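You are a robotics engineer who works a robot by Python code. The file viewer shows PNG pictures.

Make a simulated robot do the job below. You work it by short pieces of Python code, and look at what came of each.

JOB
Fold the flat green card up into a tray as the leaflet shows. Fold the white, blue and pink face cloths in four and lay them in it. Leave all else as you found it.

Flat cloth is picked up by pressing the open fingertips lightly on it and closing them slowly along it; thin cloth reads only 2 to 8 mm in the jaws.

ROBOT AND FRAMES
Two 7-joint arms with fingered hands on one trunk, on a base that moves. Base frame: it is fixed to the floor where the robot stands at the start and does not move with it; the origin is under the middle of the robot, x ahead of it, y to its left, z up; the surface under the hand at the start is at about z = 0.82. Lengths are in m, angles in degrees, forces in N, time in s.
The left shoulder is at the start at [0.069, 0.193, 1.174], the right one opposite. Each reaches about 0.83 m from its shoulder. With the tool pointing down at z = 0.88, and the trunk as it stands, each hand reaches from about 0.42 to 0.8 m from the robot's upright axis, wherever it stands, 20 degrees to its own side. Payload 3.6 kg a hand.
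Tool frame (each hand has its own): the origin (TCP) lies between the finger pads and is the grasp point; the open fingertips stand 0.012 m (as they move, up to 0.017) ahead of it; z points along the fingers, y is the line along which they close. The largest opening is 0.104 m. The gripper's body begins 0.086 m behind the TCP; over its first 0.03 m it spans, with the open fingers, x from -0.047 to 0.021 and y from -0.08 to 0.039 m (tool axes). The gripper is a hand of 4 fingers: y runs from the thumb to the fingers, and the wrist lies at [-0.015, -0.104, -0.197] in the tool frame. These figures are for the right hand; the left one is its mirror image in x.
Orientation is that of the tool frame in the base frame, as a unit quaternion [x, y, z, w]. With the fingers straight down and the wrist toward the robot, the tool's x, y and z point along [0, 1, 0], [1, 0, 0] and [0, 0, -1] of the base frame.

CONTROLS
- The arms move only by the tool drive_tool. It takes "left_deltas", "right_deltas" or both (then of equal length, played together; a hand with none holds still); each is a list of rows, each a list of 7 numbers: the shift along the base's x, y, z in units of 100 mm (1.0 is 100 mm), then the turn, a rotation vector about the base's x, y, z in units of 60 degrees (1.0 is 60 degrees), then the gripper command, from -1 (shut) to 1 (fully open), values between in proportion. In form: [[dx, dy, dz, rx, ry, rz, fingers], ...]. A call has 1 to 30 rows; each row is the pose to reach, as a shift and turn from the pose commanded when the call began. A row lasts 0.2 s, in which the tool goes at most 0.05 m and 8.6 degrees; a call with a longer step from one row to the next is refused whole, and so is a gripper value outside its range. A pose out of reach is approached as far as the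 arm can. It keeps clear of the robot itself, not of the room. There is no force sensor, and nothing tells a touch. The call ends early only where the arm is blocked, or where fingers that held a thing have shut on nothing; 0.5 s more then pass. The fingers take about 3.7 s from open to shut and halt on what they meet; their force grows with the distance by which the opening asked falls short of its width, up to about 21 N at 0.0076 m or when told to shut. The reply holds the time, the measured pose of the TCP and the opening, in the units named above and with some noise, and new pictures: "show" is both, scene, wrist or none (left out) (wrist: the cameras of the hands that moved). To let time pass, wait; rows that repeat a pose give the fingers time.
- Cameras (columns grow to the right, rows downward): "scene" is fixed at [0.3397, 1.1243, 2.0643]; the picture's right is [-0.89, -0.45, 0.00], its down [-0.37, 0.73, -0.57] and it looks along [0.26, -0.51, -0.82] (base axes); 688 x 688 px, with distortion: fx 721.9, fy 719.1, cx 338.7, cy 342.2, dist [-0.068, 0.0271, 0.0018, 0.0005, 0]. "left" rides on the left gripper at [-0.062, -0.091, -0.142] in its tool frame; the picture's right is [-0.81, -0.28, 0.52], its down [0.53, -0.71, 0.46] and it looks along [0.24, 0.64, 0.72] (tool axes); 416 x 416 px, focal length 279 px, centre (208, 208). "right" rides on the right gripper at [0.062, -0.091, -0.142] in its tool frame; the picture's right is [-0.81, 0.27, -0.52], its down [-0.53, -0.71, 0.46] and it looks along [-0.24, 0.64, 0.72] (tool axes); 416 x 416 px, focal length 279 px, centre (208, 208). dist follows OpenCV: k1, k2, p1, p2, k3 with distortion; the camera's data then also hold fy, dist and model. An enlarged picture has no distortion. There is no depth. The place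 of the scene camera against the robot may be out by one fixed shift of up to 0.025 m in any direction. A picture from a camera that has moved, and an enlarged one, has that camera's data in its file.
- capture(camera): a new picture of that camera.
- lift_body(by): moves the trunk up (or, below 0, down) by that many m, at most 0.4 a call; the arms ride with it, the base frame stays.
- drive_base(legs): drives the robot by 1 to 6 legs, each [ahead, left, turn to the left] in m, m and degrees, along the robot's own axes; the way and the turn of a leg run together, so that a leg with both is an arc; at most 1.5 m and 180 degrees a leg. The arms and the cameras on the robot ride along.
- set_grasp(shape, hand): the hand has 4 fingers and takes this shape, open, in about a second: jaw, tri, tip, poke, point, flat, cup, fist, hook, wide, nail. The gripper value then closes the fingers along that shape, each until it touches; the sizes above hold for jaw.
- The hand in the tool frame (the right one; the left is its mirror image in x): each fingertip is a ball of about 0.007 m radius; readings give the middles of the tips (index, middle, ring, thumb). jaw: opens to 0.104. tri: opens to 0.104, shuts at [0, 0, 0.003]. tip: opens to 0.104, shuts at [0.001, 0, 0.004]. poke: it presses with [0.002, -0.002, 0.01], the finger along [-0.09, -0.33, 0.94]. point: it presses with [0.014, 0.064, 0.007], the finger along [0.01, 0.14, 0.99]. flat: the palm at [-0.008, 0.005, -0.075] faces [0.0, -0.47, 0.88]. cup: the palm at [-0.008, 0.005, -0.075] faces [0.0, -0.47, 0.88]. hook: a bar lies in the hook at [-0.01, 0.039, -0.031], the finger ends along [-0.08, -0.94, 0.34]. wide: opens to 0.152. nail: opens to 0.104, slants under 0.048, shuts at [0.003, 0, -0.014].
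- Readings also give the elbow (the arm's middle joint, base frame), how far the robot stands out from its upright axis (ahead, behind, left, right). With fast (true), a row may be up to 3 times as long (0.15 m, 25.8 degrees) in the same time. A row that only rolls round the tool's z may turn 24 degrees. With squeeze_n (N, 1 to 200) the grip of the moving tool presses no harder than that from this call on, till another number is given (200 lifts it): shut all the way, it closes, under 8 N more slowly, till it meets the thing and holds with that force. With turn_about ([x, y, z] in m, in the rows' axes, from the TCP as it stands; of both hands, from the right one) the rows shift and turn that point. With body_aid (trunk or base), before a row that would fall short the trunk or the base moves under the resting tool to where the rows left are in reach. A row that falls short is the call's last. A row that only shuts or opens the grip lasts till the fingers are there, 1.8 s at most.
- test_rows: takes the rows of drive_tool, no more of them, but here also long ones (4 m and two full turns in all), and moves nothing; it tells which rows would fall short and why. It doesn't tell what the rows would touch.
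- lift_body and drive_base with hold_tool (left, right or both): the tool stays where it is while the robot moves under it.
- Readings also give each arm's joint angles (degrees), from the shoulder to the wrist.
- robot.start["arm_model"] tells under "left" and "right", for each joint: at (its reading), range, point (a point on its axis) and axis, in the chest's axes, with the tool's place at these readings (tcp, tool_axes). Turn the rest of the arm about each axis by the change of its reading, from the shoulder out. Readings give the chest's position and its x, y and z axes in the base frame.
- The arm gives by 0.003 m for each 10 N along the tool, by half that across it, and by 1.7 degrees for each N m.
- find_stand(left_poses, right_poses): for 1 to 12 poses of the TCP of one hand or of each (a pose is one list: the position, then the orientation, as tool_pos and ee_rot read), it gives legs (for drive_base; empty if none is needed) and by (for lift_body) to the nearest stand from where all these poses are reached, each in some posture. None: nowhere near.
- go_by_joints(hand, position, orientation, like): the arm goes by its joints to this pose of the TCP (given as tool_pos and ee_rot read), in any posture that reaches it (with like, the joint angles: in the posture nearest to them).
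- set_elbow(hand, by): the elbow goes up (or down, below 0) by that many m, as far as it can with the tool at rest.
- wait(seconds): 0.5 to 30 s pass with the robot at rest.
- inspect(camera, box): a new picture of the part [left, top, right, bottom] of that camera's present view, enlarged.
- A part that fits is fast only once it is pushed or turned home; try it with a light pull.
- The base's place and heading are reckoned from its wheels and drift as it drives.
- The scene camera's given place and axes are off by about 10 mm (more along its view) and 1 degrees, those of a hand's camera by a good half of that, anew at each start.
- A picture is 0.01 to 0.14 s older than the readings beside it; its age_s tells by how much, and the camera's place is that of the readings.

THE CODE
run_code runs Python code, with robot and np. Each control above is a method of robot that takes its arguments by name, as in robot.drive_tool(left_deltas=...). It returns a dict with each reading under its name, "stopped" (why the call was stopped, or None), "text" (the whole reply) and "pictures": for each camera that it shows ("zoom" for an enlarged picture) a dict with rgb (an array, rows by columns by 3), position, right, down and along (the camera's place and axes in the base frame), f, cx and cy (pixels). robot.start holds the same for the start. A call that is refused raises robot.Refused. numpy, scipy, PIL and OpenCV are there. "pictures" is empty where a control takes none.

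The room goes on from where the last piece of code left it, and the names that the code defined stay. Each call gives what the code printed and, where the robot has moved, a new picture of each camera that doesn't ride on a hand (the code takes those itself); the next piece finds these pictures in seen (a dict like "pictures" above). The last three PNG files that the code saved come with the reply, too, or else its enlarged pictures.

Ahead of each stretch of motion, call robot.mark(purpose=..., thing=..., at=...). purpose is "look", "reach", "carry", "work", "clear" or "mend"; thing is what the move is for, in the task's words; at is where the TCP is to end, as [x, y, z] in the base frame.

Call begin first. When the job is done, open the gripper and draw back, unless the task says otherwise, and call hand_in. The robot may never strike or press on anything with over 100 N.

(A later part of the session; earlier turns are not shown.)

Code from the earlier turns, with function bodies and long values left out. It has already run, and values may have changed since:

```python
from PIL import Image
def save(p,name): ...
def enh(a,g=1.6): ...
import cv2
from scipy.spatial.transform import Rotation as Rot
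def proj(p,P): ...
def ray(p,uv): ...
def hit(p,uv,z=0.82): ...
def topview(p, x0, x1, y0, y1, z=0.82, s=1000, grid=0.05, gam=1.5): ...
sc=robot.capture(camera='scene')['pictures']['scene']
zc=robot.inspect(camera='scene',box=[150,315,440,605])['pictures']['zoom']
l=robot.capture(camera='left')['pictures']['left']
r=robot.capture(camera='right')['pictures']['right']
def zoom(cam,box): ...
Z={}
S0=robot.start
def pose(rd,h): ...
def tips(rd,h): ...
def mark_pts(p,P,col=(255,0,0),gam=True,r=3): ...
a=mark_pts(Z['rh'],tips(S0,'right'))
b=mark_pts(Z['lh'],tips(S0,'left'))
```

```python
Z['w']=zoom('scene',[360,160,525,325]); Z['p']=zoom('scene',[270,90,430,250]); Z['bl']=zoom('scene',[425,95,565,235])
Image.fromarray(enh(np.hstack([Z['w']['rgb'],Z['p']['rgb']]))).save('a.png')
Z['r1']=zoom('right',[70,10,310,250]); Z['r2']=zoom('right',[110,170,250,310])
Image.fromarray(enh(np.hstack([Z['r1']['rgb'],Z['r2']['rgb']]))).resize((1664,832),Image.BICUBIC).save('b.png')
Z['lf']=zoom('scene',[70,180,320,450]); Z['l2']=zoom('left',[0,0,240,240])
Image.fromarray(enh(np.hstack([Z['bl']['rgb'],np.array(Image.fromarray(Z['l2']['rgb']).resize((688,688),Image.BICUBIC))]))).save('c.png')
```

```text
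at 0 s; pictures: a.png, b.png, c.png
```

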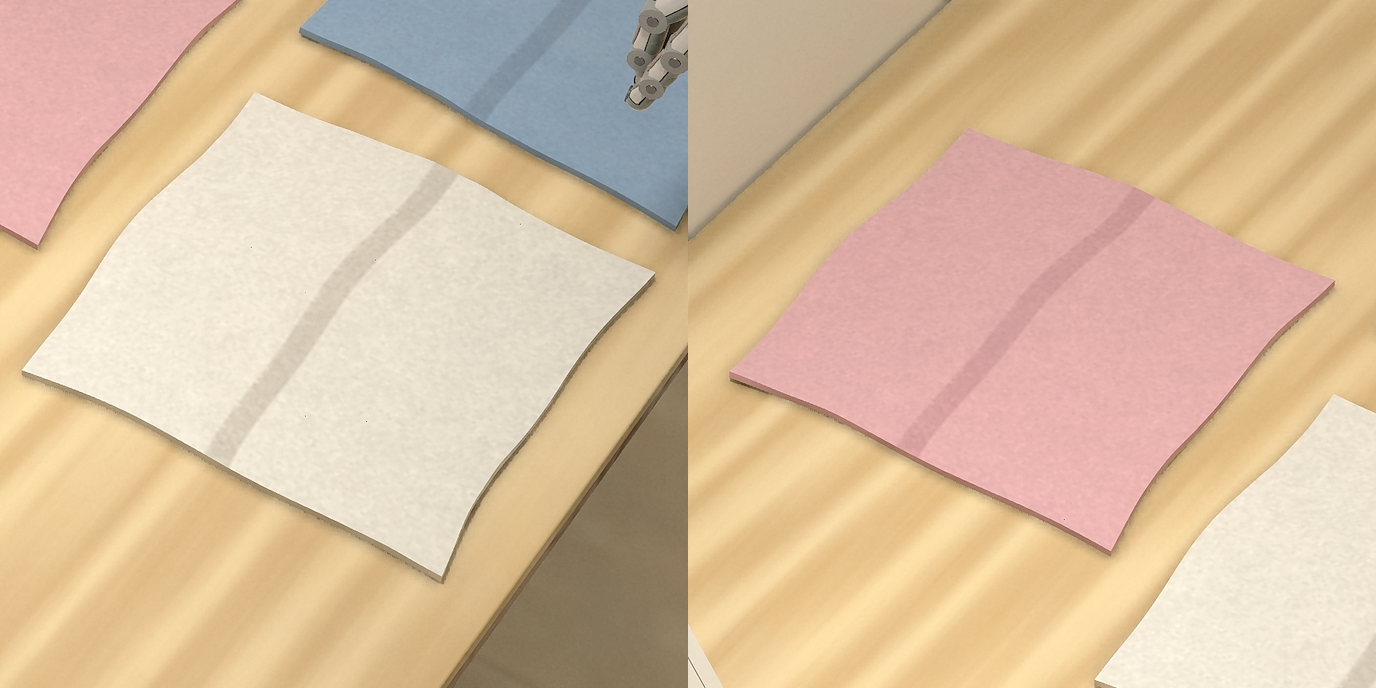

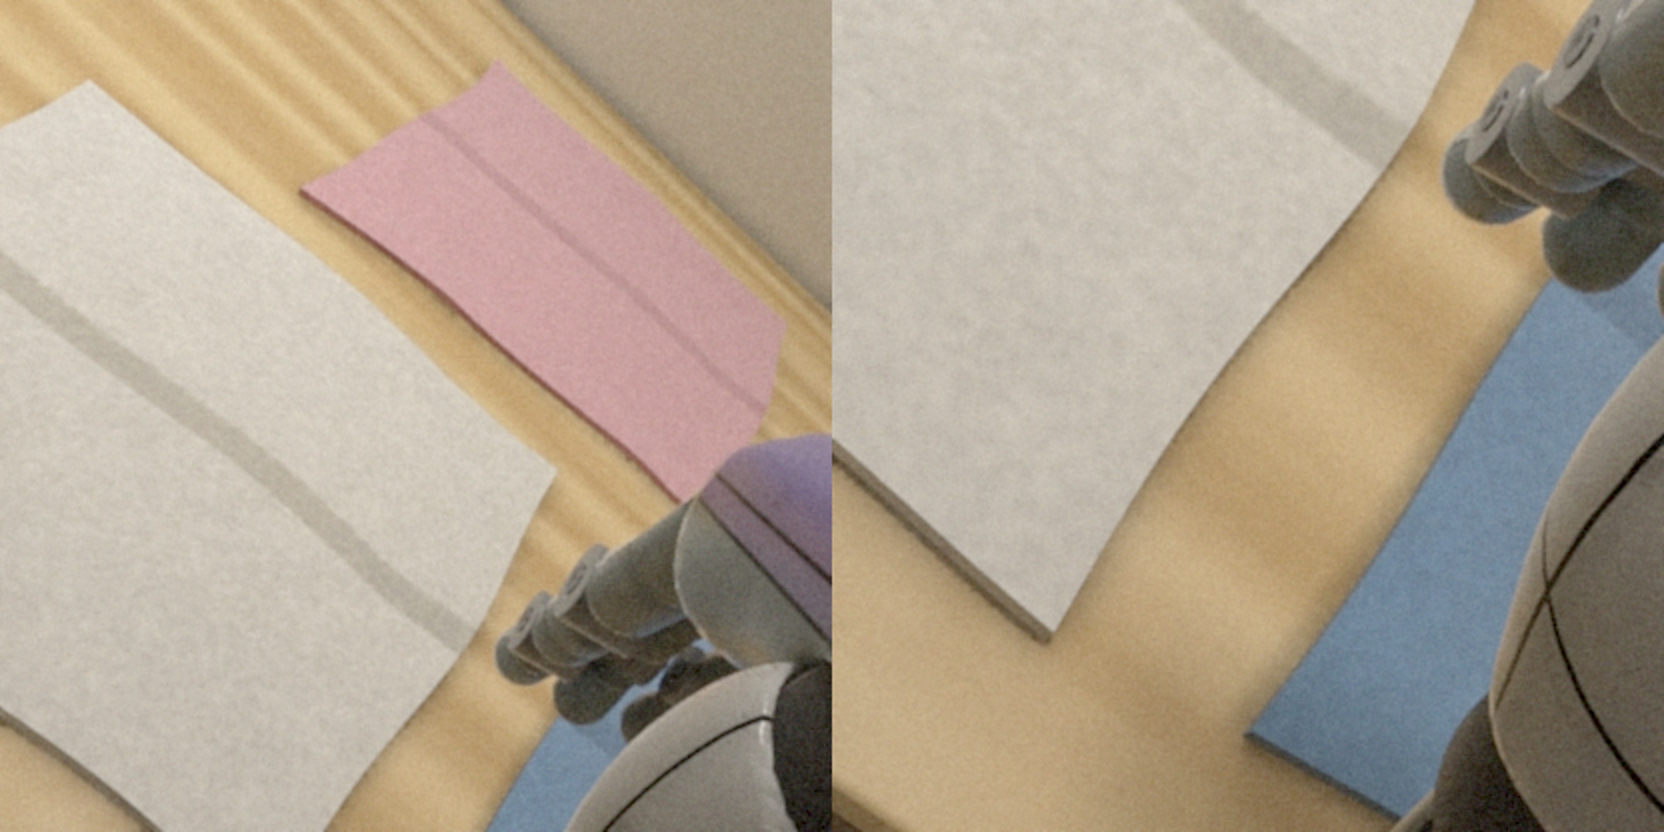

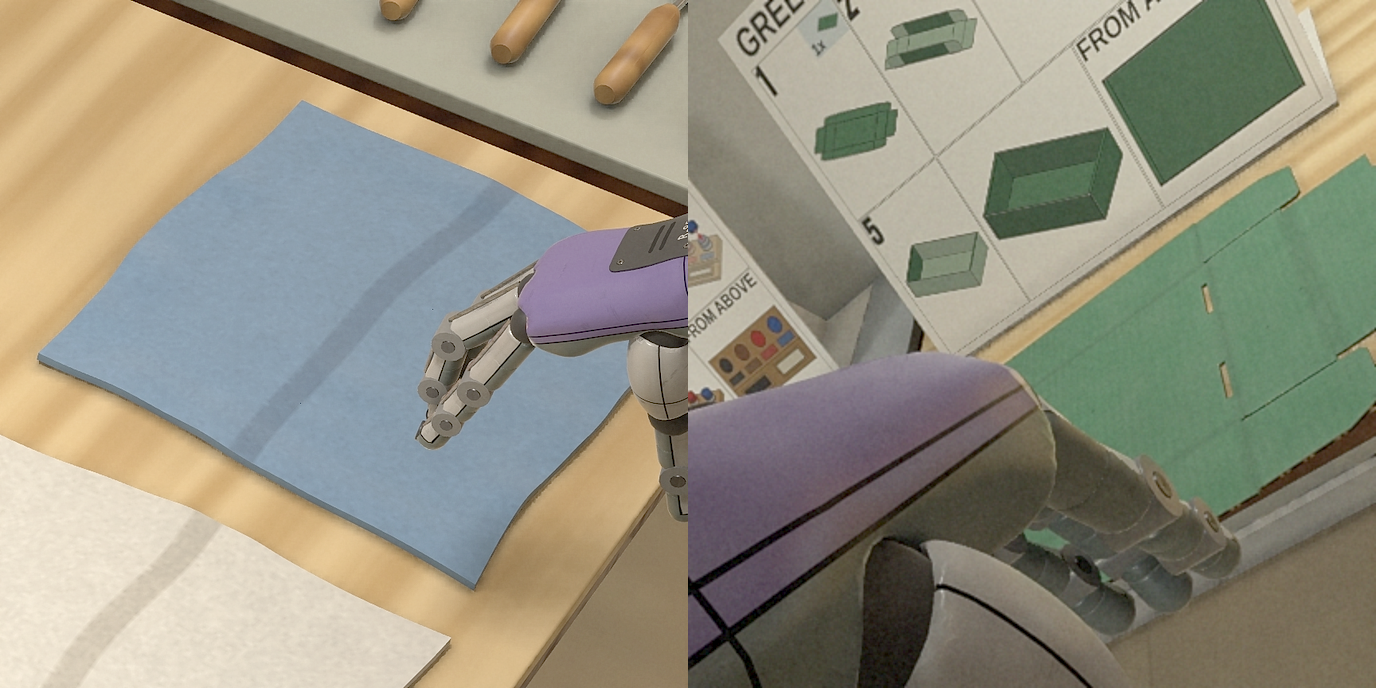

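```python
from scipy.optimize import least_squares
OBS=[]  # (cam, stand, pic, uv, spec, sigma_px)
def ob(cam,pic,uv,spec,sig=2.0,scale=1.0,stand=0):
    uv=(np.array(uv,float)+0.5)*scale-0.5
    OBS.append((cam,stand,{k:v for k,v in pic.items() if k!='rgb'},uv,spec,sig*scale))
def C(n,su,sv): return ('card',n,su,sv)
for k,lst in {'a':[((197,61),C('wall',1,1)),((349,159),C('slit',1,1)),((63,308),C('ear2',1,1)),((84,222),C('ear1',1,1)),((215,339),C('outer',1,1)),((86,537),C('inner',1,1)),((429,186),C('s_io',1,1)),((523,245),C('s_ii',1,1)),((516,255),C('s_oi',1,1)),((422,196),C('s_oo',1,1))],
 'b':[((327,109),C('s_ii',1,-1)),((426,170),C('s_io',1,-1)),((419,182),C('s_oo',1,-1)),((319,121),C('s_oi',1,-1)),((486,235),C('slit',1,-1)),((661,345),C('wall',1,-1)),((528,512),C('ear1',1,-1)),((445,563),C('ear2',1,-1)),((353,426),C('outer',1,-1)),((193,615),C('inner',1,-1))],
 'c':[((40,271),C('wall',-1,1)),((192,353),C('slit',-1,1)),((156,154),C('ear1',-1,1)),((223,119),C('ear2',-1,1)),((303,213),C('outer',-1,1)),((427,85),C('inner',-1,1)),((252,392),C('s_oo',-1,1)),((343,441),C('s_oi',-1,1)),((337,450),C('s_ii',-1,1)),((246,401),C('s_io',-1,1))],
 'd':[((519,152),C('inner',-1,-1)),((436,308),C('outer',-1,-1)),((333,460),C('slit',-1,-1)),((501,553),C('wall',-1,-1)),((582,330),C('ear2',-1,-1)),((576,405),C('ear1',-1,-1)),((167,376),C('s_oi',-1,-1)),((261,427),C('s_oo',-1,-1)),((256,436),C('s_io',-1,-1)),((161,385),C('s_ii',-1,-1))]}.items():
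    for uv,sp in lst: ob('scene',Z[k],uv,sp,1.5)
for uv,sp in [((708,92),C('inner',-1,1)),((884,400),C('inner',-1,-1)),((510,220),C('outer',-1,1)),((334,345),C('slit',-1,1)),((424,709),C('slit',-1,-1)),((310,254),C('wall',-1,1)),((461,878),C('wall',-1,-1)),((531,119),C('ear2',-1,1)),((754,642),C('ear2',-1,-1))]:
    ob('left',Z['l'],uv,sp,3,0.416)
def PL(n,dz=0.004): return ('plane',n,dz)
ob('scene',Z['w'],(255,93),PL('wFR'));ob('scene',Z['w'],(23,370),PL('wFL'));ob('scene',Z['w'],(655,271),PL('wNR'));ob('scene',Z['w'],(442,575),PL('wNL'))
ob('scene',Z['p'],(967-688,127),PL('pFR'));ob('scene',Z['p'],(730-688,372),PL('pFL'));ob('scene',Z['p'],(1335-688,281),PL('pNR'));ob('scene',Z['p'],(1110-688,548),PL('pNL'))
ob('scene',Z['bl'],(302,100),PL('bFR'));ob('scene',Z['bl'],(38,354),PL('bFL'));ob('scene',Z['bl'],(474,582),PL('bNL'))
for uv,n in [((90,80),'wFL'),((557,469),'wFR'),((303,189),'pNL'),((499,60),'pFL'),((785,322),'pFR')]: ob('right',Z['r1'],uv,PL(n),3,0.5)
ob('right',Z['r2'],(1053-832,632),PL('wNR'),3,0.5); ob('right',Z['r2'],(1250-832,732),PL('bNL'),3,0.5)
def FR(n): return ('free',n)
ob('scene',Z['lf'],(39,375),FR('leafTL'),2); ob('left',Z['l2'],(717-688,36),FR('leafTL'),3,416/688)
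ob('scene',Z['lf'],(566,236),FR('leafA'),2) if False else None
ob('scene',Z['lf'],(502,420),FR('leafB'),2); ob('left',Z['l2'],(1162-688,186),FR('leafB'),2,416/688)
ob('scene',Z['lf'],(609,314),FR('leafC'),2); ob('left',Z['l2'],(1303-688,88),FR('leafC'),2,416/688)
ob('scene',Z['lf'],(452,342),FR('leafD'),2); ob('left',Z['l2'],(1102-688,81),FR('leafD'),2,416/688)
ob('scene',Z['lf'],(286,444),FR('leafE'),2); ob('left',Z['l2'],(935-688,157),FR('leafE'),2,416/688)
def RB(P): return ('robot',np.array(P))
tr=tips(S0,'right'); tl=tips(S0,'left')
ob('scene',Z['rh'],(83,470),RB(tr[0]),4); ob('scene',Z['rh'],(389,555),RB(tr[3]),4)
ob('scene',Z['lh'],(78,447),RB(tl[2]),4); ob('scene',Z['lh'],(512,543),RB(tl[3]),4)
for uv,i in [((333,127),0),((407,172),1)]: ob('right',Z['rt'],uv,RB(tr[i]),4,416/624)
ob('right',Z['rt2'],(271,430),RB(tr[3]),15,416/624)
for uv,i in [((447,386),0),((352,444),1),((245,481),2)]: ob('left',Z['lt'],uv,RB(tl[i]),5,416/624)
ob('left',Z['lt2'],(376,401),RB(tl[3]),15,416/624)
PAR={'scene':np.zeros(6),'left':np.zeros(6),'right':np.zeros(6),'zt':np.array([0.82]),'card':np.array([0.68,0.6,-0.1])}
PRI={'scene':(np.zeros(6),np.array([.018,.018,.018,.015,.015,.015])),'left':(np.zeros(6),np.array([.004]*3+[.008]*3)),'right':(np.zeros(6),np.array([.004]*3+[.008]*3)),'zt':(np.array([0.82]),np.array([0.01]))}
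def rz(a): c,s=np.cos(a),np.sin(a); return np.array([[c,-s,0],[s,c,0],[0,0,1]])
def fixcam(p,cam,stand=None,par=None):
    # camera in the world frame (= base frame of stand 0)
    par=par or PAR; q=dict(p); d=par[cam]
    R=np.stack([p['right'],p['down'],p['along']],1); U,_,Vt=np.linalg.svd(R); R=U@Vt
    pos=p['position']+R@d[:3]; R=R@Rot.from_rotvec(d[3:]).as_matrix()
    if cam!='scene' and stand:
        s=par['st%d'%stand]; pos=rz(s[2])@pos+[s[0],s[1],0]; R=rz(s[2])@R
    q['position']=pos; q['right'],q['down'],q['along']=R.T; return q
def pt(spec,stand,par):
    if spec[0]=='card':
        u,v=par['c_'+spec[1]]; c=par['card']; return rz(c[2])@[v*spec[3],u*spec[2],0]+[c[0],c[1],par['zt'][0]+0.0016]
    if spec[0]=='plane': return np.r_[par['p_'+spec[1]],par['zt'][0]+spec[2]]
    if spec[0]=='free': return par['f_'+spec[1]]
    if spec[0]=='robot':
        if stand: s=par['st%d'%stand]; return rz(s[2])@spec[1]+[s[0],s[1],0]
        return spec[1]
def solveBA(verbose=True):
    for cam,st,p,uv,sp,sg in OBS:
        if st and 'st%d'%st not in PAR: PAR['st%d'%st]=np.zeros(3)
        q=fixcam(p,cam,st)
        if sp[0]=='card' and 'c_'+sp[1] not in PAR:
            h=hit(q,uv); l=rz(-PAR['card'][2])@(h-[*PAR['card'][:2],0]); PAR['c_'+sp[1]]=np.abs([l[1],l[0]])
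        if sp[0]=='plane' and 'p_'+sp[1] not in PAR: PAR['p_'+sp[1]]=hit(q,uv)[:2]
        if sp[0]=='free' and 'f_'+sp[1] not in PAR: PAR['f_'+sp[1]]=hit(q,uv,0.9)
    keys=list(PAR); sizes=[len(PAR[k]) for k in keys]; off=np.r_[0,np.cumsum(sizes)]
    def un(x): return {k:x[off[i]:off[i+1]] for i,k in enumerate(keys)}
    def res(x):
        par=un(x); out=[]
        for cam,st,p,uv,sp,sg in OBS: out.append((proj(fixcam(p,cam,st,par),pt(sp,st,par))-uv)/sg)
        for k,(m,s) in PRI.items(): out.append((par[k]-m)/s)
        return np.concatenate(out)
    r=least_squares(res,np.concatenate([PAR[k] for k in keys]),loss='soft_l1',f_scale=2,x_scale=0.01)
    PAR.update(un(r.x)); sd=un(np.sqrt(np.diag(np.linalg.pinv(r.jac.T@r.jac))))
    e=res(r.x)[:2*len(OBS)].reshape(-1,2)
    if verbose:
        for k in keys: print(k,PAR[k].round(4),sd[k].round(4))
    for o,ee in zip(OBS,e):
        if np.linalg.norm(ee)>2: print('res',o[0],o[1],o[4][:4],ee.round(1))
    print('rms',np.sqrt((e**2).mean())); return sd
np.set_printoptions(suppress=True,linewidth=160)
sd=solveBA()
```

```text
scene [-0.011  -0.0027  0.0011 -0.0103 -0.0121  0.0053] [0.0034 0.0029 0.0038 0.0017 0.0025 0.0023]
left [ 0.0065 -0.0004  0.0036 -0.0066  0.0003 -0.0149] [0.0009 0.0008 0.0016 0.0029 0.0032 0.0028]
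right [ 0.003  -0.0053 -0.0008 -0.0041 -0.004   0.0021] [0.0011 0.0011 0.0016 0.004  0.0043 0.0038]
zt [0.8212] [0.0013]
card [ 0.705   0.6317 -0.0988] [0.0017 0.0011 0.0019]
c_wall [0.1453 0.1559] [0.0005 0.0006]
c_slit [0.1458 0.0932] [0.0005 0.0004]
c_ear2 [0.2316 0.138 ] [0.0007 0.0006]
c_ear1 [0.2066 0.1502] [0.0006 0.0006]
c_outer [0.2138 0.0925] [0.0007 0.0004]
c_inner [0.2824 0.0855] [0.0008 0.0004]
c_s_io [0.1394 0.0668] [0.0005 0.0004]
c_s_ii [0.1395 0.0301] [0.0005 0.0003]
c_s_oi [0.1435 0.0301] [0.0005 0.0003]
c_s_oo [0.1433 0.0668] [0.0005 0.0004]
p_wFR [ 0.7814 -0.1283] [0.0019 0.0018]
p_wFL [0.8098 0.128 ] [0.0019 0.0016]
p_wNR [ 0.5221 -0.0965] [0.001 0.001]
p_wNL [0.5502 0.1597] [0.0014 0.0016]
p_pFR [ 1.0801 -0.2459] [0.0028 0.0028]
p_pFL [1.1047 0.0093] [0.0028 0.0024]
p_pNR [ 0.8187 -0.218 ] [0.002  0.0024]
p_pNL [0.8443 0.0379] [0.002  0.0017]
p_bFR [ 0.7272 -0.4435] [0.002  0.0026]
p_bFL [ 0.7788 -0.1917] [0.0019 0.0022]
p_bNL [ 0.5232 -0.1357] [0.001  0.0012]
f_leafTL [1.0777 0.7128 1.0845] [0.0035 0.0021 0.0027]
f_leafB [0.8878 0.4783 0.8439] [0.0029 0.0018 0.0024]
f_leafC [0.8608 0.3471 0.8444] [0.0029 0.002  0.0024]
f_leafD [0.9288 0.4708 0.9171] [0.0029 0.0018 0.0021]
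f_leafE [0.9759 0.6223 0.9446] [0.0031 0.0019 0.0023]
rms 0.43897382175464505
at 0 s; pictures: none, as the robot has not moved
```

```python
ZT=0.8212
def topview2(p,c,yaw,x0,x1,y0,y1,z,s=1000,grid=0.05,gam=1.5,lab='%.2f'):
    # view in a frame at c turned by yaw: up = +x', left = +y'
    q=dict(p); Rz=rz(-yaw); q['position']=Rz@(p['position']-[c[0],c[1],0])
    for k in('right','down','along'): q[k]=Rz@p[k]
    return topview(q,x0,x1,y0,y1,z,s,grid,gam)
zc=zoom('scene',[150,315,440,605])
im=topview2(fixcam(zc,'scene'),PAR['card'],PAR['card'][2],-0.2,0.25,-0.33,0.33,ZT+0.0016,s=2200)
Image.fromarray(im).save('a.png')
# crease profiles
def prof(p,us,vs):
    U,V=np.meshgrid(us,vs); c=PAR['card']; P=np.stack([V,U,0*U],-1)@rz(c[2]).T+[c[0],c[1],ZT+0.0016]
    uv=proj(fixcam(p,'scene'),P).astype(np.float32); return cv2.remap(p['rgb'][...,1].astype(np.float32),uv[...,0],uv[...,1],cv2.INTER_LINEAR)
us=np.arange(-0.28,0.28,0.001); g=prof(zc,us,np.arange(-0.02,0.02,0.001)).mean(0)
from scipy.ndimage import gaussian_filter1d as gf
d=gf(g,1)-gf(g,15); print([(round(us[i],3),round(d[i],1)) for i in range(1,len(us)-1) if d[i]<-1.2 and d[i]<=d[i-1] and d[i]<d[i+1]])
vs=np.arange(-0.15,0.15,0.001); g=prof(zc,np.arange(-0.1,0.1,0.001),vs).mean(1)
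d=gf(g,1)-gf(g,15); print([(round(vs[i],3),round(d[i],1)) for i in range(1,len(vs)-1) if d[i]<-1.2 and d[i]<=d[i-1] and d[i]<d[i+1]])
g=prof(zc,np.arange(-0.2,0.2,0.001),np.arange(0.105,0.14,0.001)).mean(0); us=np.arange(-0.2,0.2,0.001)
d=gf(g,1)-gf(g,15); print([(round(us[i],3),round(d[i],1)) for i in range(1,len(us)-1) if d[i]<-1.2 and d[i]<=d[i-1] and d[i]<d[i+1]])
im=topview2(fixcam(sc,'scene'),PAR['card'],PAR['card'][2],-0.3,0.6,-1.3,0.5,ZT,s=800,grid=0.1)
Image.fromarray(im).save('b.png')
```

```text
[(np.float64(-0.262), np.float32(-1.6)), (np.float64(-0.219), np.float32(-4.1)), (np.float64(-0.213), np.float32(-4.2)), (np.float64(-0.148), np.float32(-4.9)), (np.float64(0.147), np.float32(-4.7)), (np.float64(0.213), np.float32(-3.4)), (np.float64(0.219), np.float32(-3.7))]
[(np.float64(-0.091), np.float32(-4.1)), (np.float64(0.092), np.float32(-5.0))]
[(np.float64(-0.145), np.float32(-4.8)), (np.float64(-0.104), np.float32(-1.7)), (np.float64(-0.035), np.float32(-1.3)), (np.float64(0.018), np.float32(-1.3)), (np.float64(0.11), np.float32(-1.3)), (np.float64(0.144), np.float32(-4.7))]
at 0 s; pictures: a.png, b.png
```

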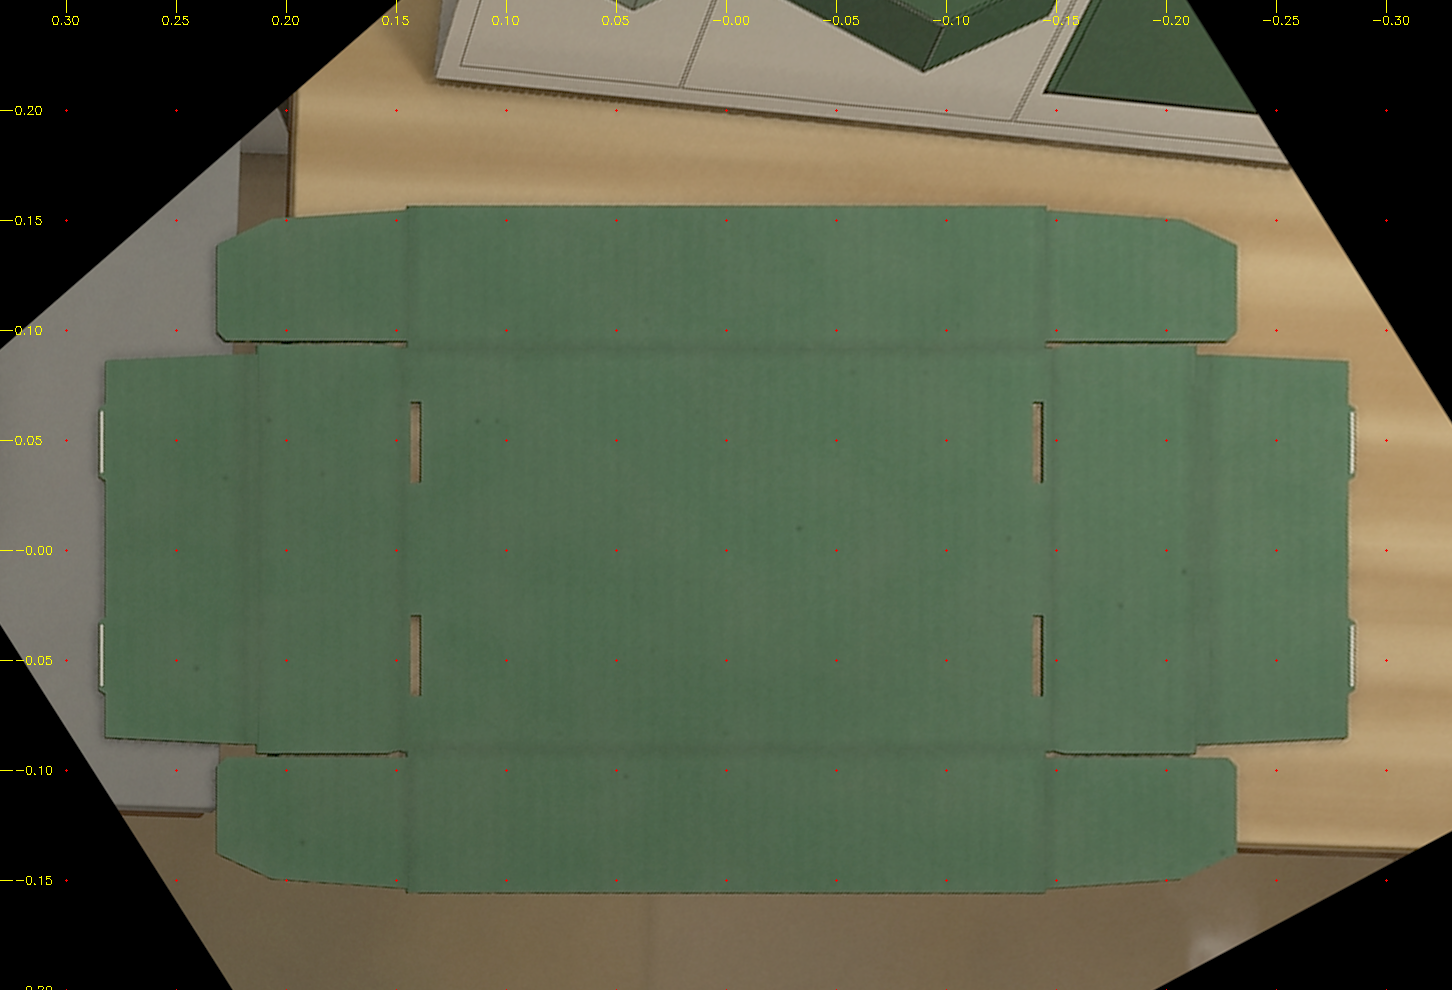

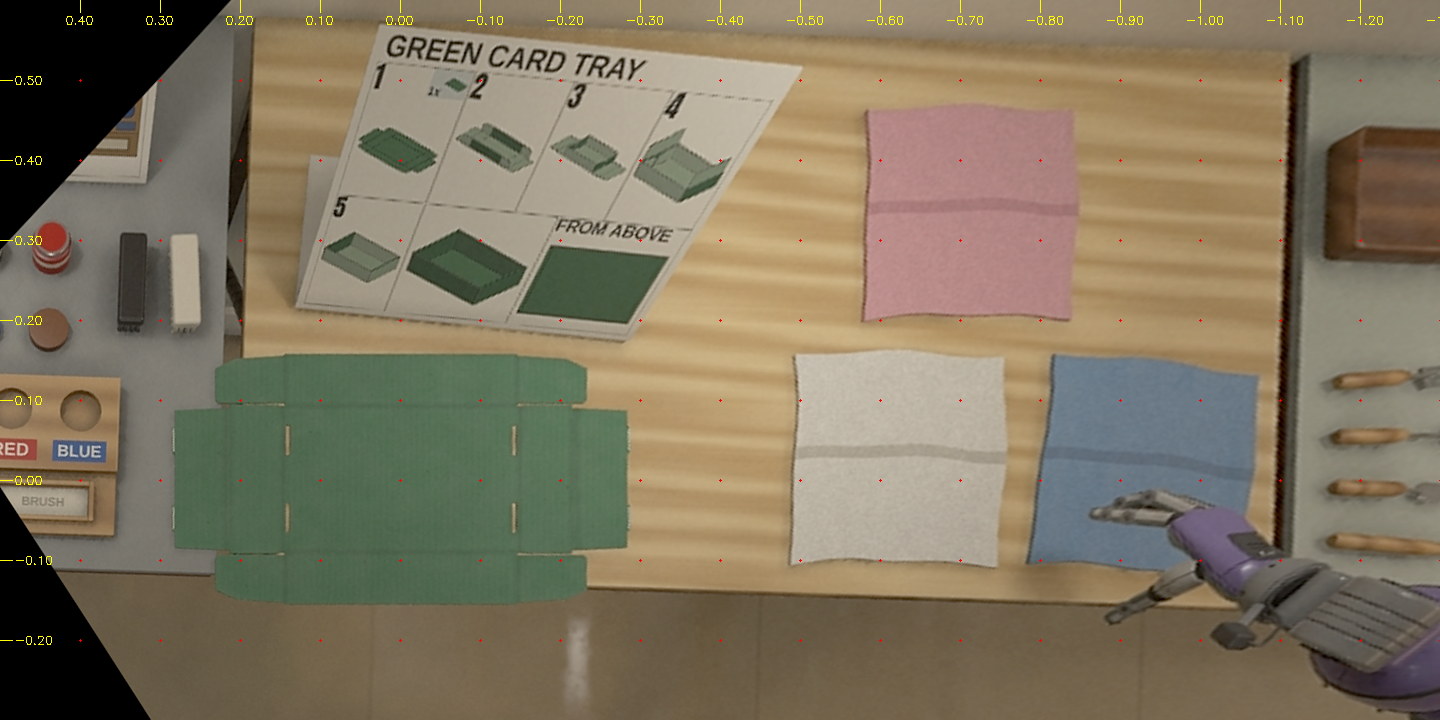

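```python
def tri(rays):
    A=np.zeros((3,3)); b=np.zeros(3)
    for o,d in rays:
        M=np.eye(3)-np.outer(d,d); A+=M; b+=M@o
    P=np.linalg.solve(A,b); return P,[round(float(np.linalg.norm(np.cross(P-o,d))),4) for o,d in rays]
def rr(pic,cam,uv,scale=1,stand=0):
    q=fixcam(pic,cam,stand); return q['position'],ray(q,(np.array(uv,float)+.5)*scale-.5)
p,R=pose(S0,'right')
for n,a,b,zz in [('DIP',(101,459),(338,77),'rt'),('PIP',(133,419),(402,30),'rt'),('thIP',(381,527),(942-624,255),'rt2'),('thnail',(411,560),(887-624,520),'rt2')]:
    P,e=tri([rr(Z['rh'],'scene',a),rr(Z[zz],'right',b,416/624)]); print(n,((P-p)@R).round(4),e)
def onplane(uv,x):
    o,d=rr(Z['rh'],'scene',uv); o=(o-p)@R; d=d@R; return (o+d*(x-o[0])/d[0]).round(4)
for n,uv,x in [('tip',(83,470),0.006),('MCP',(192,338),0.014),('midDIP',(84,417),-0.003),('midPIP',(103,360),-0.001),('thMCP',(376,450),0.004),('thbase',(362,355),0.005),('thtip',(389,555),0),('cam',(578,365),0.062),('palm low',(245,375),0.018),('wrist ring',(470,230),0.0)]: print(n,onplane(uv,x))
AM=S0['arm_model']
def chest(rd): return np.array(rd['chest position']),np.array(rd['chest axes']).T
def fk(h,q,ch,all_=False):
    m=AM[h]; R=np.eye(3); t=np.zeros(3); pts=[]; axs=[]
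    for i in range(7):
        a=np.array(m['axis'][i]); a=a/np.linalg.norm(a); c=np.array(m['point'][i])
        pts.append(R@c+t); axs.append(R@a)
        th=np.radians(q[i]-m['at'][i]); K=np.array([[0,-a[2],a[1]],[a[2],0,-a[0]],[-a[1],a[0],0]]); Ri=np.eye(3)+np.sin(th)*K+(1-np.cos(th))*K@K
        t=t+R@(c-Ri@c); R=R@Ri
    P=ch[0]+ch[1]@(R@np.array(m['tcp'])+t); Rt=ch[1]@R@np.array(m['tool_axes']).T
    if all_: return P,Rt,ch[0]+np.array(pts)@ch[1].T,np.array(axs)@ch[1].T
    return P,Rt
CH=chest(S0)
for h in('left','right'):
    P,Rt,pts,axs=fk(h,S0[h+'_joint angles'],CH,True); print(P.round(4),Rt.round(3),pts.round(3),((pts-P)@Rt).round(3)[4:],(axs@Rt).round(3)[4:])
```

```text
DIP [ 0.0149  0.0522 -0.013 ] [0.0003, 0.0003]
PIP [ 0.0162  0.0441 -0.0368] [0.0001, 0.0001]
thIP [ 0.0103 -0.0527 -0.0191] [0.0007, 0.0007]
thnail [-0.0015 -0.0661  0.0024] [0.0005, 0.0005]
tip [0.006  0.0591 0.0034]
MCP [ 0.014   0.0313 -0.0792]
midDIP [-0.003   0.0652 -0.0134]
midPIP [-0.001   0.0631 -0.0441]
thMCP [ 0.004  -0.0423 -0.047 ]
thbase [ 0.005  -0.0272 -0.087 ]
thtip [ 0.     -0.0585  0.0022]
cam [ 0.062  -0.1009 -0.1577]
palm low [ 0.018   0.0089 -0.0738]
wrist ring [ 0.     -0.0488 -0.1478]
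[0.293  0.4791 0.9766] [[ 0.002  1.    -0.   ]
 [ 1.    -0.002 -0.001]
 [-0.001 -0.    -1.   ]] [[ 0.069  0.125  1.174]
 [ 0.069  0.193  1.174]
 [ 0.03   0.26   1.121]
 [-0.042  0.435  1.009]
 [ 0.033  0.473  1.057]
 [ 0.189  0.494  1.174]
 [ 0.222  0.494  1.13 ]] [[-0.007 -0.26  -0.08 ]
 [ 0.015 -0.104 -0.197]
 [ 0.015 -0.071 -0.153]] [[-0.11  -0.794  0.598]
 [-0.994  0.088 -0.066]
 [-0.    -0.602 -0.799]]
[ 0.4961 -0.1056  0.9437] [[ 0.001  1.    -0.001]
 [ 1.    -0.001  0.   ]
 [ 0.    -0.001 -1.   ]] [[ 0.069 -0.125  1.174]
 [ 0.069 -0.193  1.174]
 [ 0.129 -0.253  1.134]
 [ 0.29  -0.374  1.045]
 [ 0.341 -0.296  1.07 ]
 [ 0.392 -0.121  1.141]
 [ 0.425 -0.121  1.097]] [[-0.191 -0.155 -0.127]
 [-0.015 -0.104 -0.197]
 [-0.015 -0.071 -0.153]] [[ 0.897  0.256 -0.361]
 [-0.426  0.723 -0.545]
 [ 0.     0.602  0.799]]
at 0 s; pictures: none, as the robot has not moved
```

```python
R0=np.array([[0,1,0],[1,0,0],[0,0,-1.]])
def Rx(a): return Rot.from_euler('x',a,degrees=True).as_matrix()
def Ry(a): return Rot.from_euler('y',a,degrees=True).as_matrix()
def Rz(a): return Rot.from_euler('z',a,degrees=True).as_matrix()
def ori(yaw=0,pitch=0,roll=0):
    # pitch>0: fingers point forward (away from the wrist); roll>0: fingers point to the hand's left
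    return Rz(yaw)@Ry(-pitch)@Rx(roll)@R0
def ik(h,P,R,q0,ch=None,it=60):
    ch=ch or CH; q=np.array(q0,float); lo,hi=np.array(AM[h]['range']).T; mid=(lo+hi)/2; w=(hi-lo)/2
    for k in range(it):
        p,Rt,pts,axs=fk(h,q,ch,True)
        e=np.r_[P-p,0.25*Rot.from_matrix(R@Rt.T).as_rotvec()]
        J=np.vstack([np.cross(axs,p-pts).T,0.25*axs.T])
        Jp=J.T@np.linalg.inv(J@J.T+1e-5*np.eye(6))
        g=-((q-mid)/w)**5*0.3 if k<it-8 else np.zeros(7)
        dq=Jp@e+(np.eye(7)-Jp@J)@g; dq*=min(1,0.3/np.abs(dq).max()) if np.abs(dq).max()>0 else 1
        q=np.clip(q+np.degrees(dq),lo,hi)
    return q,np.linalg.norm(e),np.minimum(q-lo,hi-q).min()
QH={'left':[40,35,40,100,0,-70,-30],'right':[40,35,-40,100,0,-70,30]}
for E in(0.44,0.48,0.52):
  print('edge',E)
  keys=[('left','fork',[E-0.005,0.0,0.825],ori(0,65)),('left','pinch',[E+0.035,0,0.868],ori(0,0)),('left','pulled',[E-0.05,0,0.858],ori(0,14)),
   ('right','hold',[E+0.11,-0.11,0.83],ori(60,0)),('right','hook',[E+0.19,-0.07,0.825],ori(0,0)),('right','hookend',[E+0.09,-0.07,0.86],ori(0,-10)),
   ('right','flap',[E-0.015,-0.2,0.82],ori(0,60)),('right','roll',[E+0.05,-0.147,0.84],ori(90,0)),('right','roll0',[E+0.05,-0.2,0.90],ori(90,30))]
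  for h,n,P,R in keys:
    q,e,m=ik(h,np.array(P),R,QH[h]); print(' ',n,q.round(0),round(e,4),round(m), fk(h,q,CH,True)[2][3].round(2))
```

```text
edge 0.44
  fork [  9.   3. -37. 101.  55.  41. -67.] 0.0 26 [-0.01  0.19  0.87]
  pinch [  52.    4.  -40.  116.   -5. -104.   39.] 0.0 11 [0.22 0.2  0.9 ]
  pulled [ 22.  -0. -44. 134. -35. -87.  29.] 0.0 10 [0.06 0.17 0.86]
  hold [ 75.  39. -53.  90.  72. -62. -24.] 0.0 53 [ 0.27 -0.37  1.01]
  hook [ 76.  19. -52.  82.  21. -75.  46.] 0.0 40 [ 0.31 -0.27  0.99]
  hookend [ 92.  33. -75. 103.  44. -84.  67.] 0.0 31 [ 0.32 -0.34  1.06]
  flap [  9.  45. -38. 115. -94. -53. 120.] 0.0 29 [ 0.02 -0.4   0.95]
  roll [ 78.  47. -57.  92.  95. -71. -58.] 0.0 44 [ 0.26 -0.4   1.04]
  roll0 [ 61.  45. -23.  78. 116. -86. -80.] 0.0 29 [ 0.22 -0.4   1.  ]
edge 0.48
  fork [ 15.   1. -35.  97.  58.  39. -67.] 0.0 24 [0.02 0.18 0.86]
  pinch [  63.   10.  -46.  108.    6. -100.   48.] 0.0 15 [0.27 0.23 0.93]
  pulled [ 30.   1. -41. 128. -29. -88.  32.] 0.0 16 [0.11 0.18 0.86]
  hold [ 79.  33. -53.  78.  74. -63. -31.] 0.0 52 [ 0.29 -0.34  1.02]
  hook [ 81.  14. -52.  68.  23. -69.  41.] 0.0 37 [ 0.33 -0.25  1.  ]
  hookend [ 91.  28. -71.  93.  44. -82.  59.] 0.0 33 [ 0.33 -0.32  1.05]
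  flap [ 13.  41. -35. 111. -92. -47. 119.] 0.0 33 [ 0.03 -0.39  0.93]
  roll [ 82.  41. -58.  80.  96. -74. -63.] 0.0 41 [ 0.28 -0.38  1.04]
  roll0 [ 70.  40. -28.  65. 115. -89. -84.] 0.0 26 [ 0.26 -0.38  1.01]
edge 0.52
  fork [ 21.  -0. -34.  92.  61.  37. -67.] 0.0 23 [0.06 0.18 0.86]
  pinch [ 71.  12. -51.  99.  13. -94.  51.] 0.0 21 [0.3  0.24 0.96]
  pulled [ 39.   3. -41. 122. -23. -88.  36.] 0.0 22 [0.15 0.19 0.87]
  hold [ 84.  26. -51.  63.  76. -64. -39.] 0.0 49 [ 0.32 -0.31  1.03]
  hook [ 87.   8. -53.  51.  26. -61.  36.] 0.0 31 [ 0.35 -0.22  1.03]
  hookend [ 90.  23. -66.  81.  42. -80.  51.] 0.0 35 [ 0.34 -0.29  1.05]
  flap [ 19.  38. -33. 106. -90. -42. 118.] 0.0 38 [ 0.05 -0.37  0.92]
  roll [ 87.  34. -58.  65.  96. -77. -70.] 0.0 38 [ 0.31 -0.35  1.05]
  roll0 [ 81.  34. -32.  47. 112. -93. -90.] 0.0 22 [ 0.3  -0.35  1.03]
at 0 s; pictures: none, as the robot has not moved
```

```python
print(proj(fixcam(sc,'scene'),np.array([[0.08,0.7,0],[0.25,0.95,0],[-0.15,0.95,0],[0.3,0.4,0]])).round())
th=np.radians(-6.5); tgt=np.array([*PAR['card'][:2],0])-rz(th)@[0.6265,0,0]
d=rz(-th/2)@(tgt-[-0.0031,-0.0013,0]); print(tgt,d)
robot.mark(purpose='reach',thing='green card',at=[0.58,0.645,0.83])
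rd=robot.drive_base(legs=[[float(d[0]),float(d[1]),-6.5]])
print(rd['text'])
```

```text
[[516. 702.]
 [418. 766.]
 [572. 850.]
 [479. 563.]]
[0.08253259 0.70265536 0.        ] [0.04558567 0.70767792 0.        ]
time: 6.4
left_tool_pos: [0.424, 1.1407, 0.9765]
left_ee_rot: [0.745, 0.667, -0.001, 0.001]
left_width: 0.1036
left_shape: jaw
left_fingertips: [[-0.0065, 0.0583, 0.0031], [0.0102, 0.0587, 0.0045], [0.0279, 0.0601, 0.0007], [-0.0004, -0.0586, 0.0026]]
left_joint angles: [-9.2, 45.8, 70.0, 126.1, 76.2, -90.0, -6.3]
left_elbow: [0.087, 1.132, 1.009]
right_tool_pos: [0.5637, 0.538, 0.9443]
right_ee_rot: [0.744, 0.668, 0.0, 0.0]
right_width: 0.1036
right_shape: jaw
right_fingertips: [[0.0059, 0.0581, 0.0029], [-0.0106, 0.0596, 0.0044], [-0.0282, 0.0587, 0.0003], [-0.0005, -0.0591, 0.0023]]
right_joint angles: [84.0, 39.9, -57.5, 124.4, 37.5, -97.7, 64.8]
right_elbow: [0.33, 0.292, 1.045]
trunk travel left (down, up): [-0.407, 0.129]
robot x, y, heading: [0.0832, 0.6927, -6.1]
stands out: [0.57, 0.26, 0.55, 0.45]
chest position: [0.1327, 0.6902, 1.183]
chest axes: [[0.8806, -0.0945, -0.4644], [0.1063, 0.9943, -0.0006], [0.4618, -0.0488, 0.8856]]
at 6 s; pictures: scene
```

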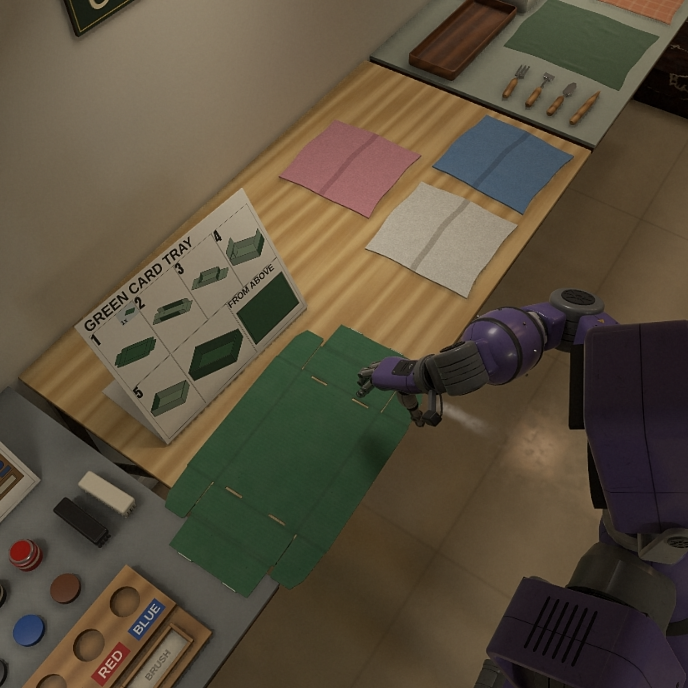

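```python
S1=rd
Z['rh1']=zoom('scene',[340,330,455,445])
Z['r1a']=zoom('right',[0,0,208,208]); Z['r1b']=zoom('right',[0,120,208,328])
l=robot.capture(camera='left')['pictures']['left']; r=robot.capture(camera='right')['pictures']['right']
PAR['st1']=np.zeros(3)
def cardpts():
    L=[];N=[]
    for k in PAR:
        if k.startswith('c_'):
            for su in(1,-1):
                for sv in(1,-1): L.append(pt(('card',k[2:],su,sv),0,PAR)); N.append((k[2:],su,sv))
    return np.array(L),N
CP,CN=cardpts()
def up(im,k=2): return cv2.resize(im,None,fx=k,fy=k,interpolation=cv2.INTER_CUBIC)
def over(pic,cam,P,stand,k=2,r=4,g=1.6):
    im=up(enh(pic['rgb'],g),k) if k!=1 else enh(pic['rgb'],g).copy(); q=fixcam(pic,cam,stand)
    P=np.atleast_2d(P)
    for uv,X in zip(proj(q,P),P):
        if (X-q['position'])@q['along']>0.01 and np.abs(uv).max()<5000: cv2.circle(im,tuple(int(round(x)) for x in (uv+.5)*k-.5),r,(255,0,0),1)
    return im
Image.fromarray(over(Z['rh1'],'scene',np.vstack([CP,tips(S1,'right')]),0,1)).save('a.png')
Image.fromarray(np.hstack([over(Z['r1a'],'right',CP,1),over(Z['r1b'],'right',CP,1)])).save('b.png')
Image.fromarray(np.hstack([over(l,'left',CP,1),over(r,'right',CP,1)])).save('c.png')
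```

```text
at 6 s; pictures: a.png, b.png, c.png
```

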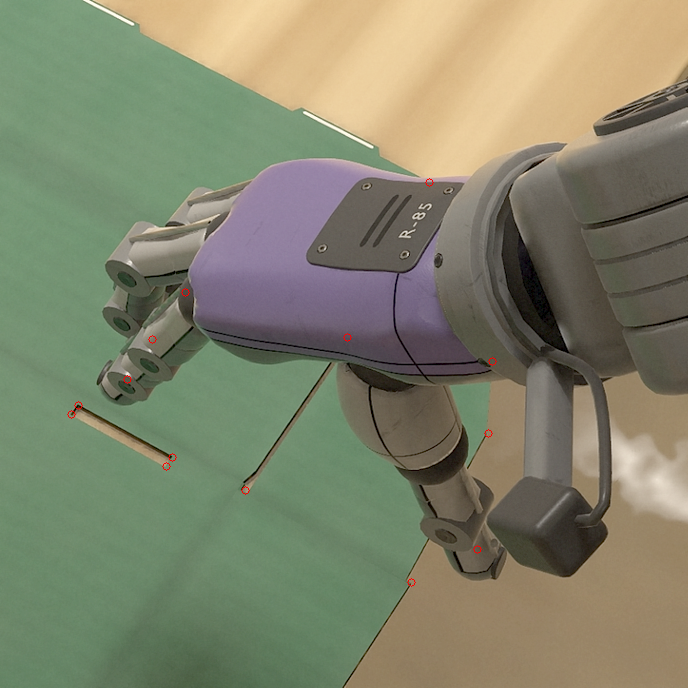

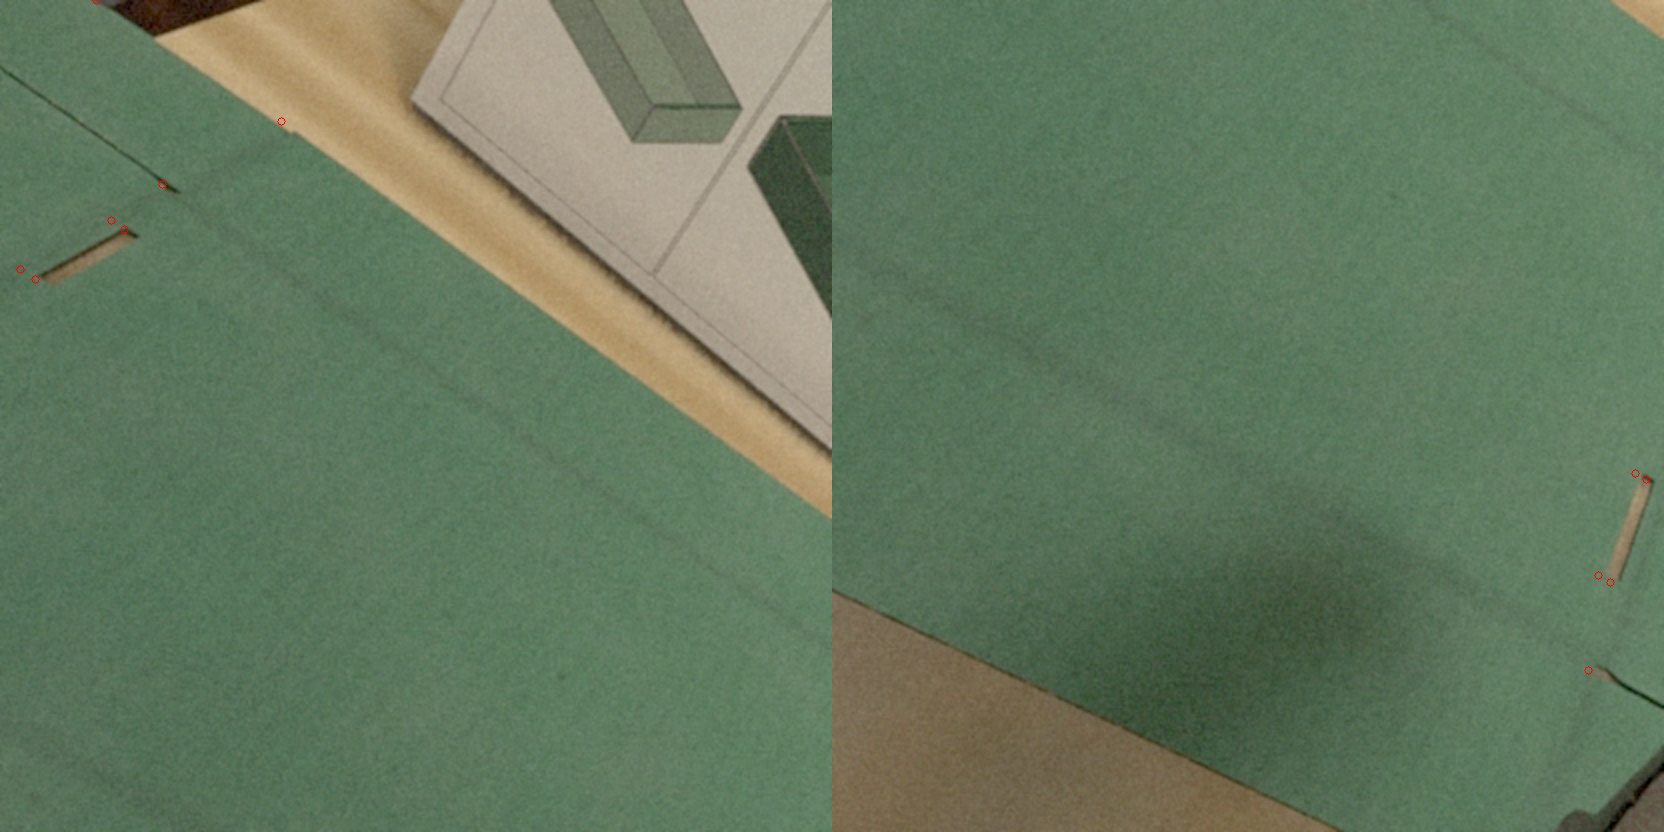

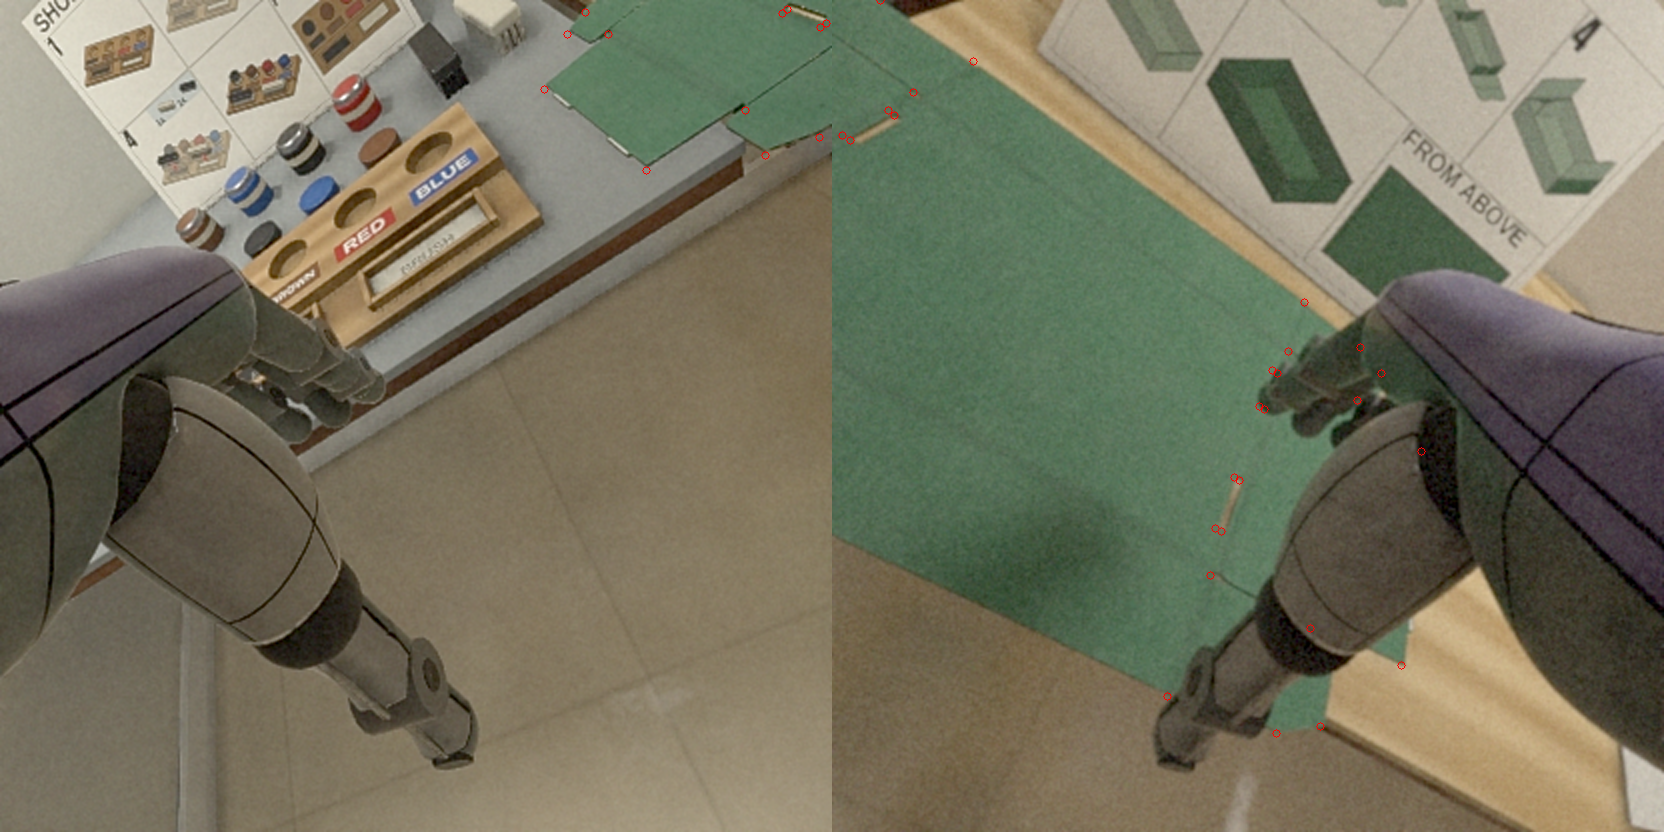

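```python
Z['r1c']=zoom('right',[175,255,305,385]); Z['l1a']=zoom('left',[266,0,416,150])
Image.fromarray(np.hstack([over(Z['r1c'],'right',CP,1),over(Z['l1a'],'left',CP,1)])).save('b.png')
```

```text
at 6 s; pictures: b.png
```

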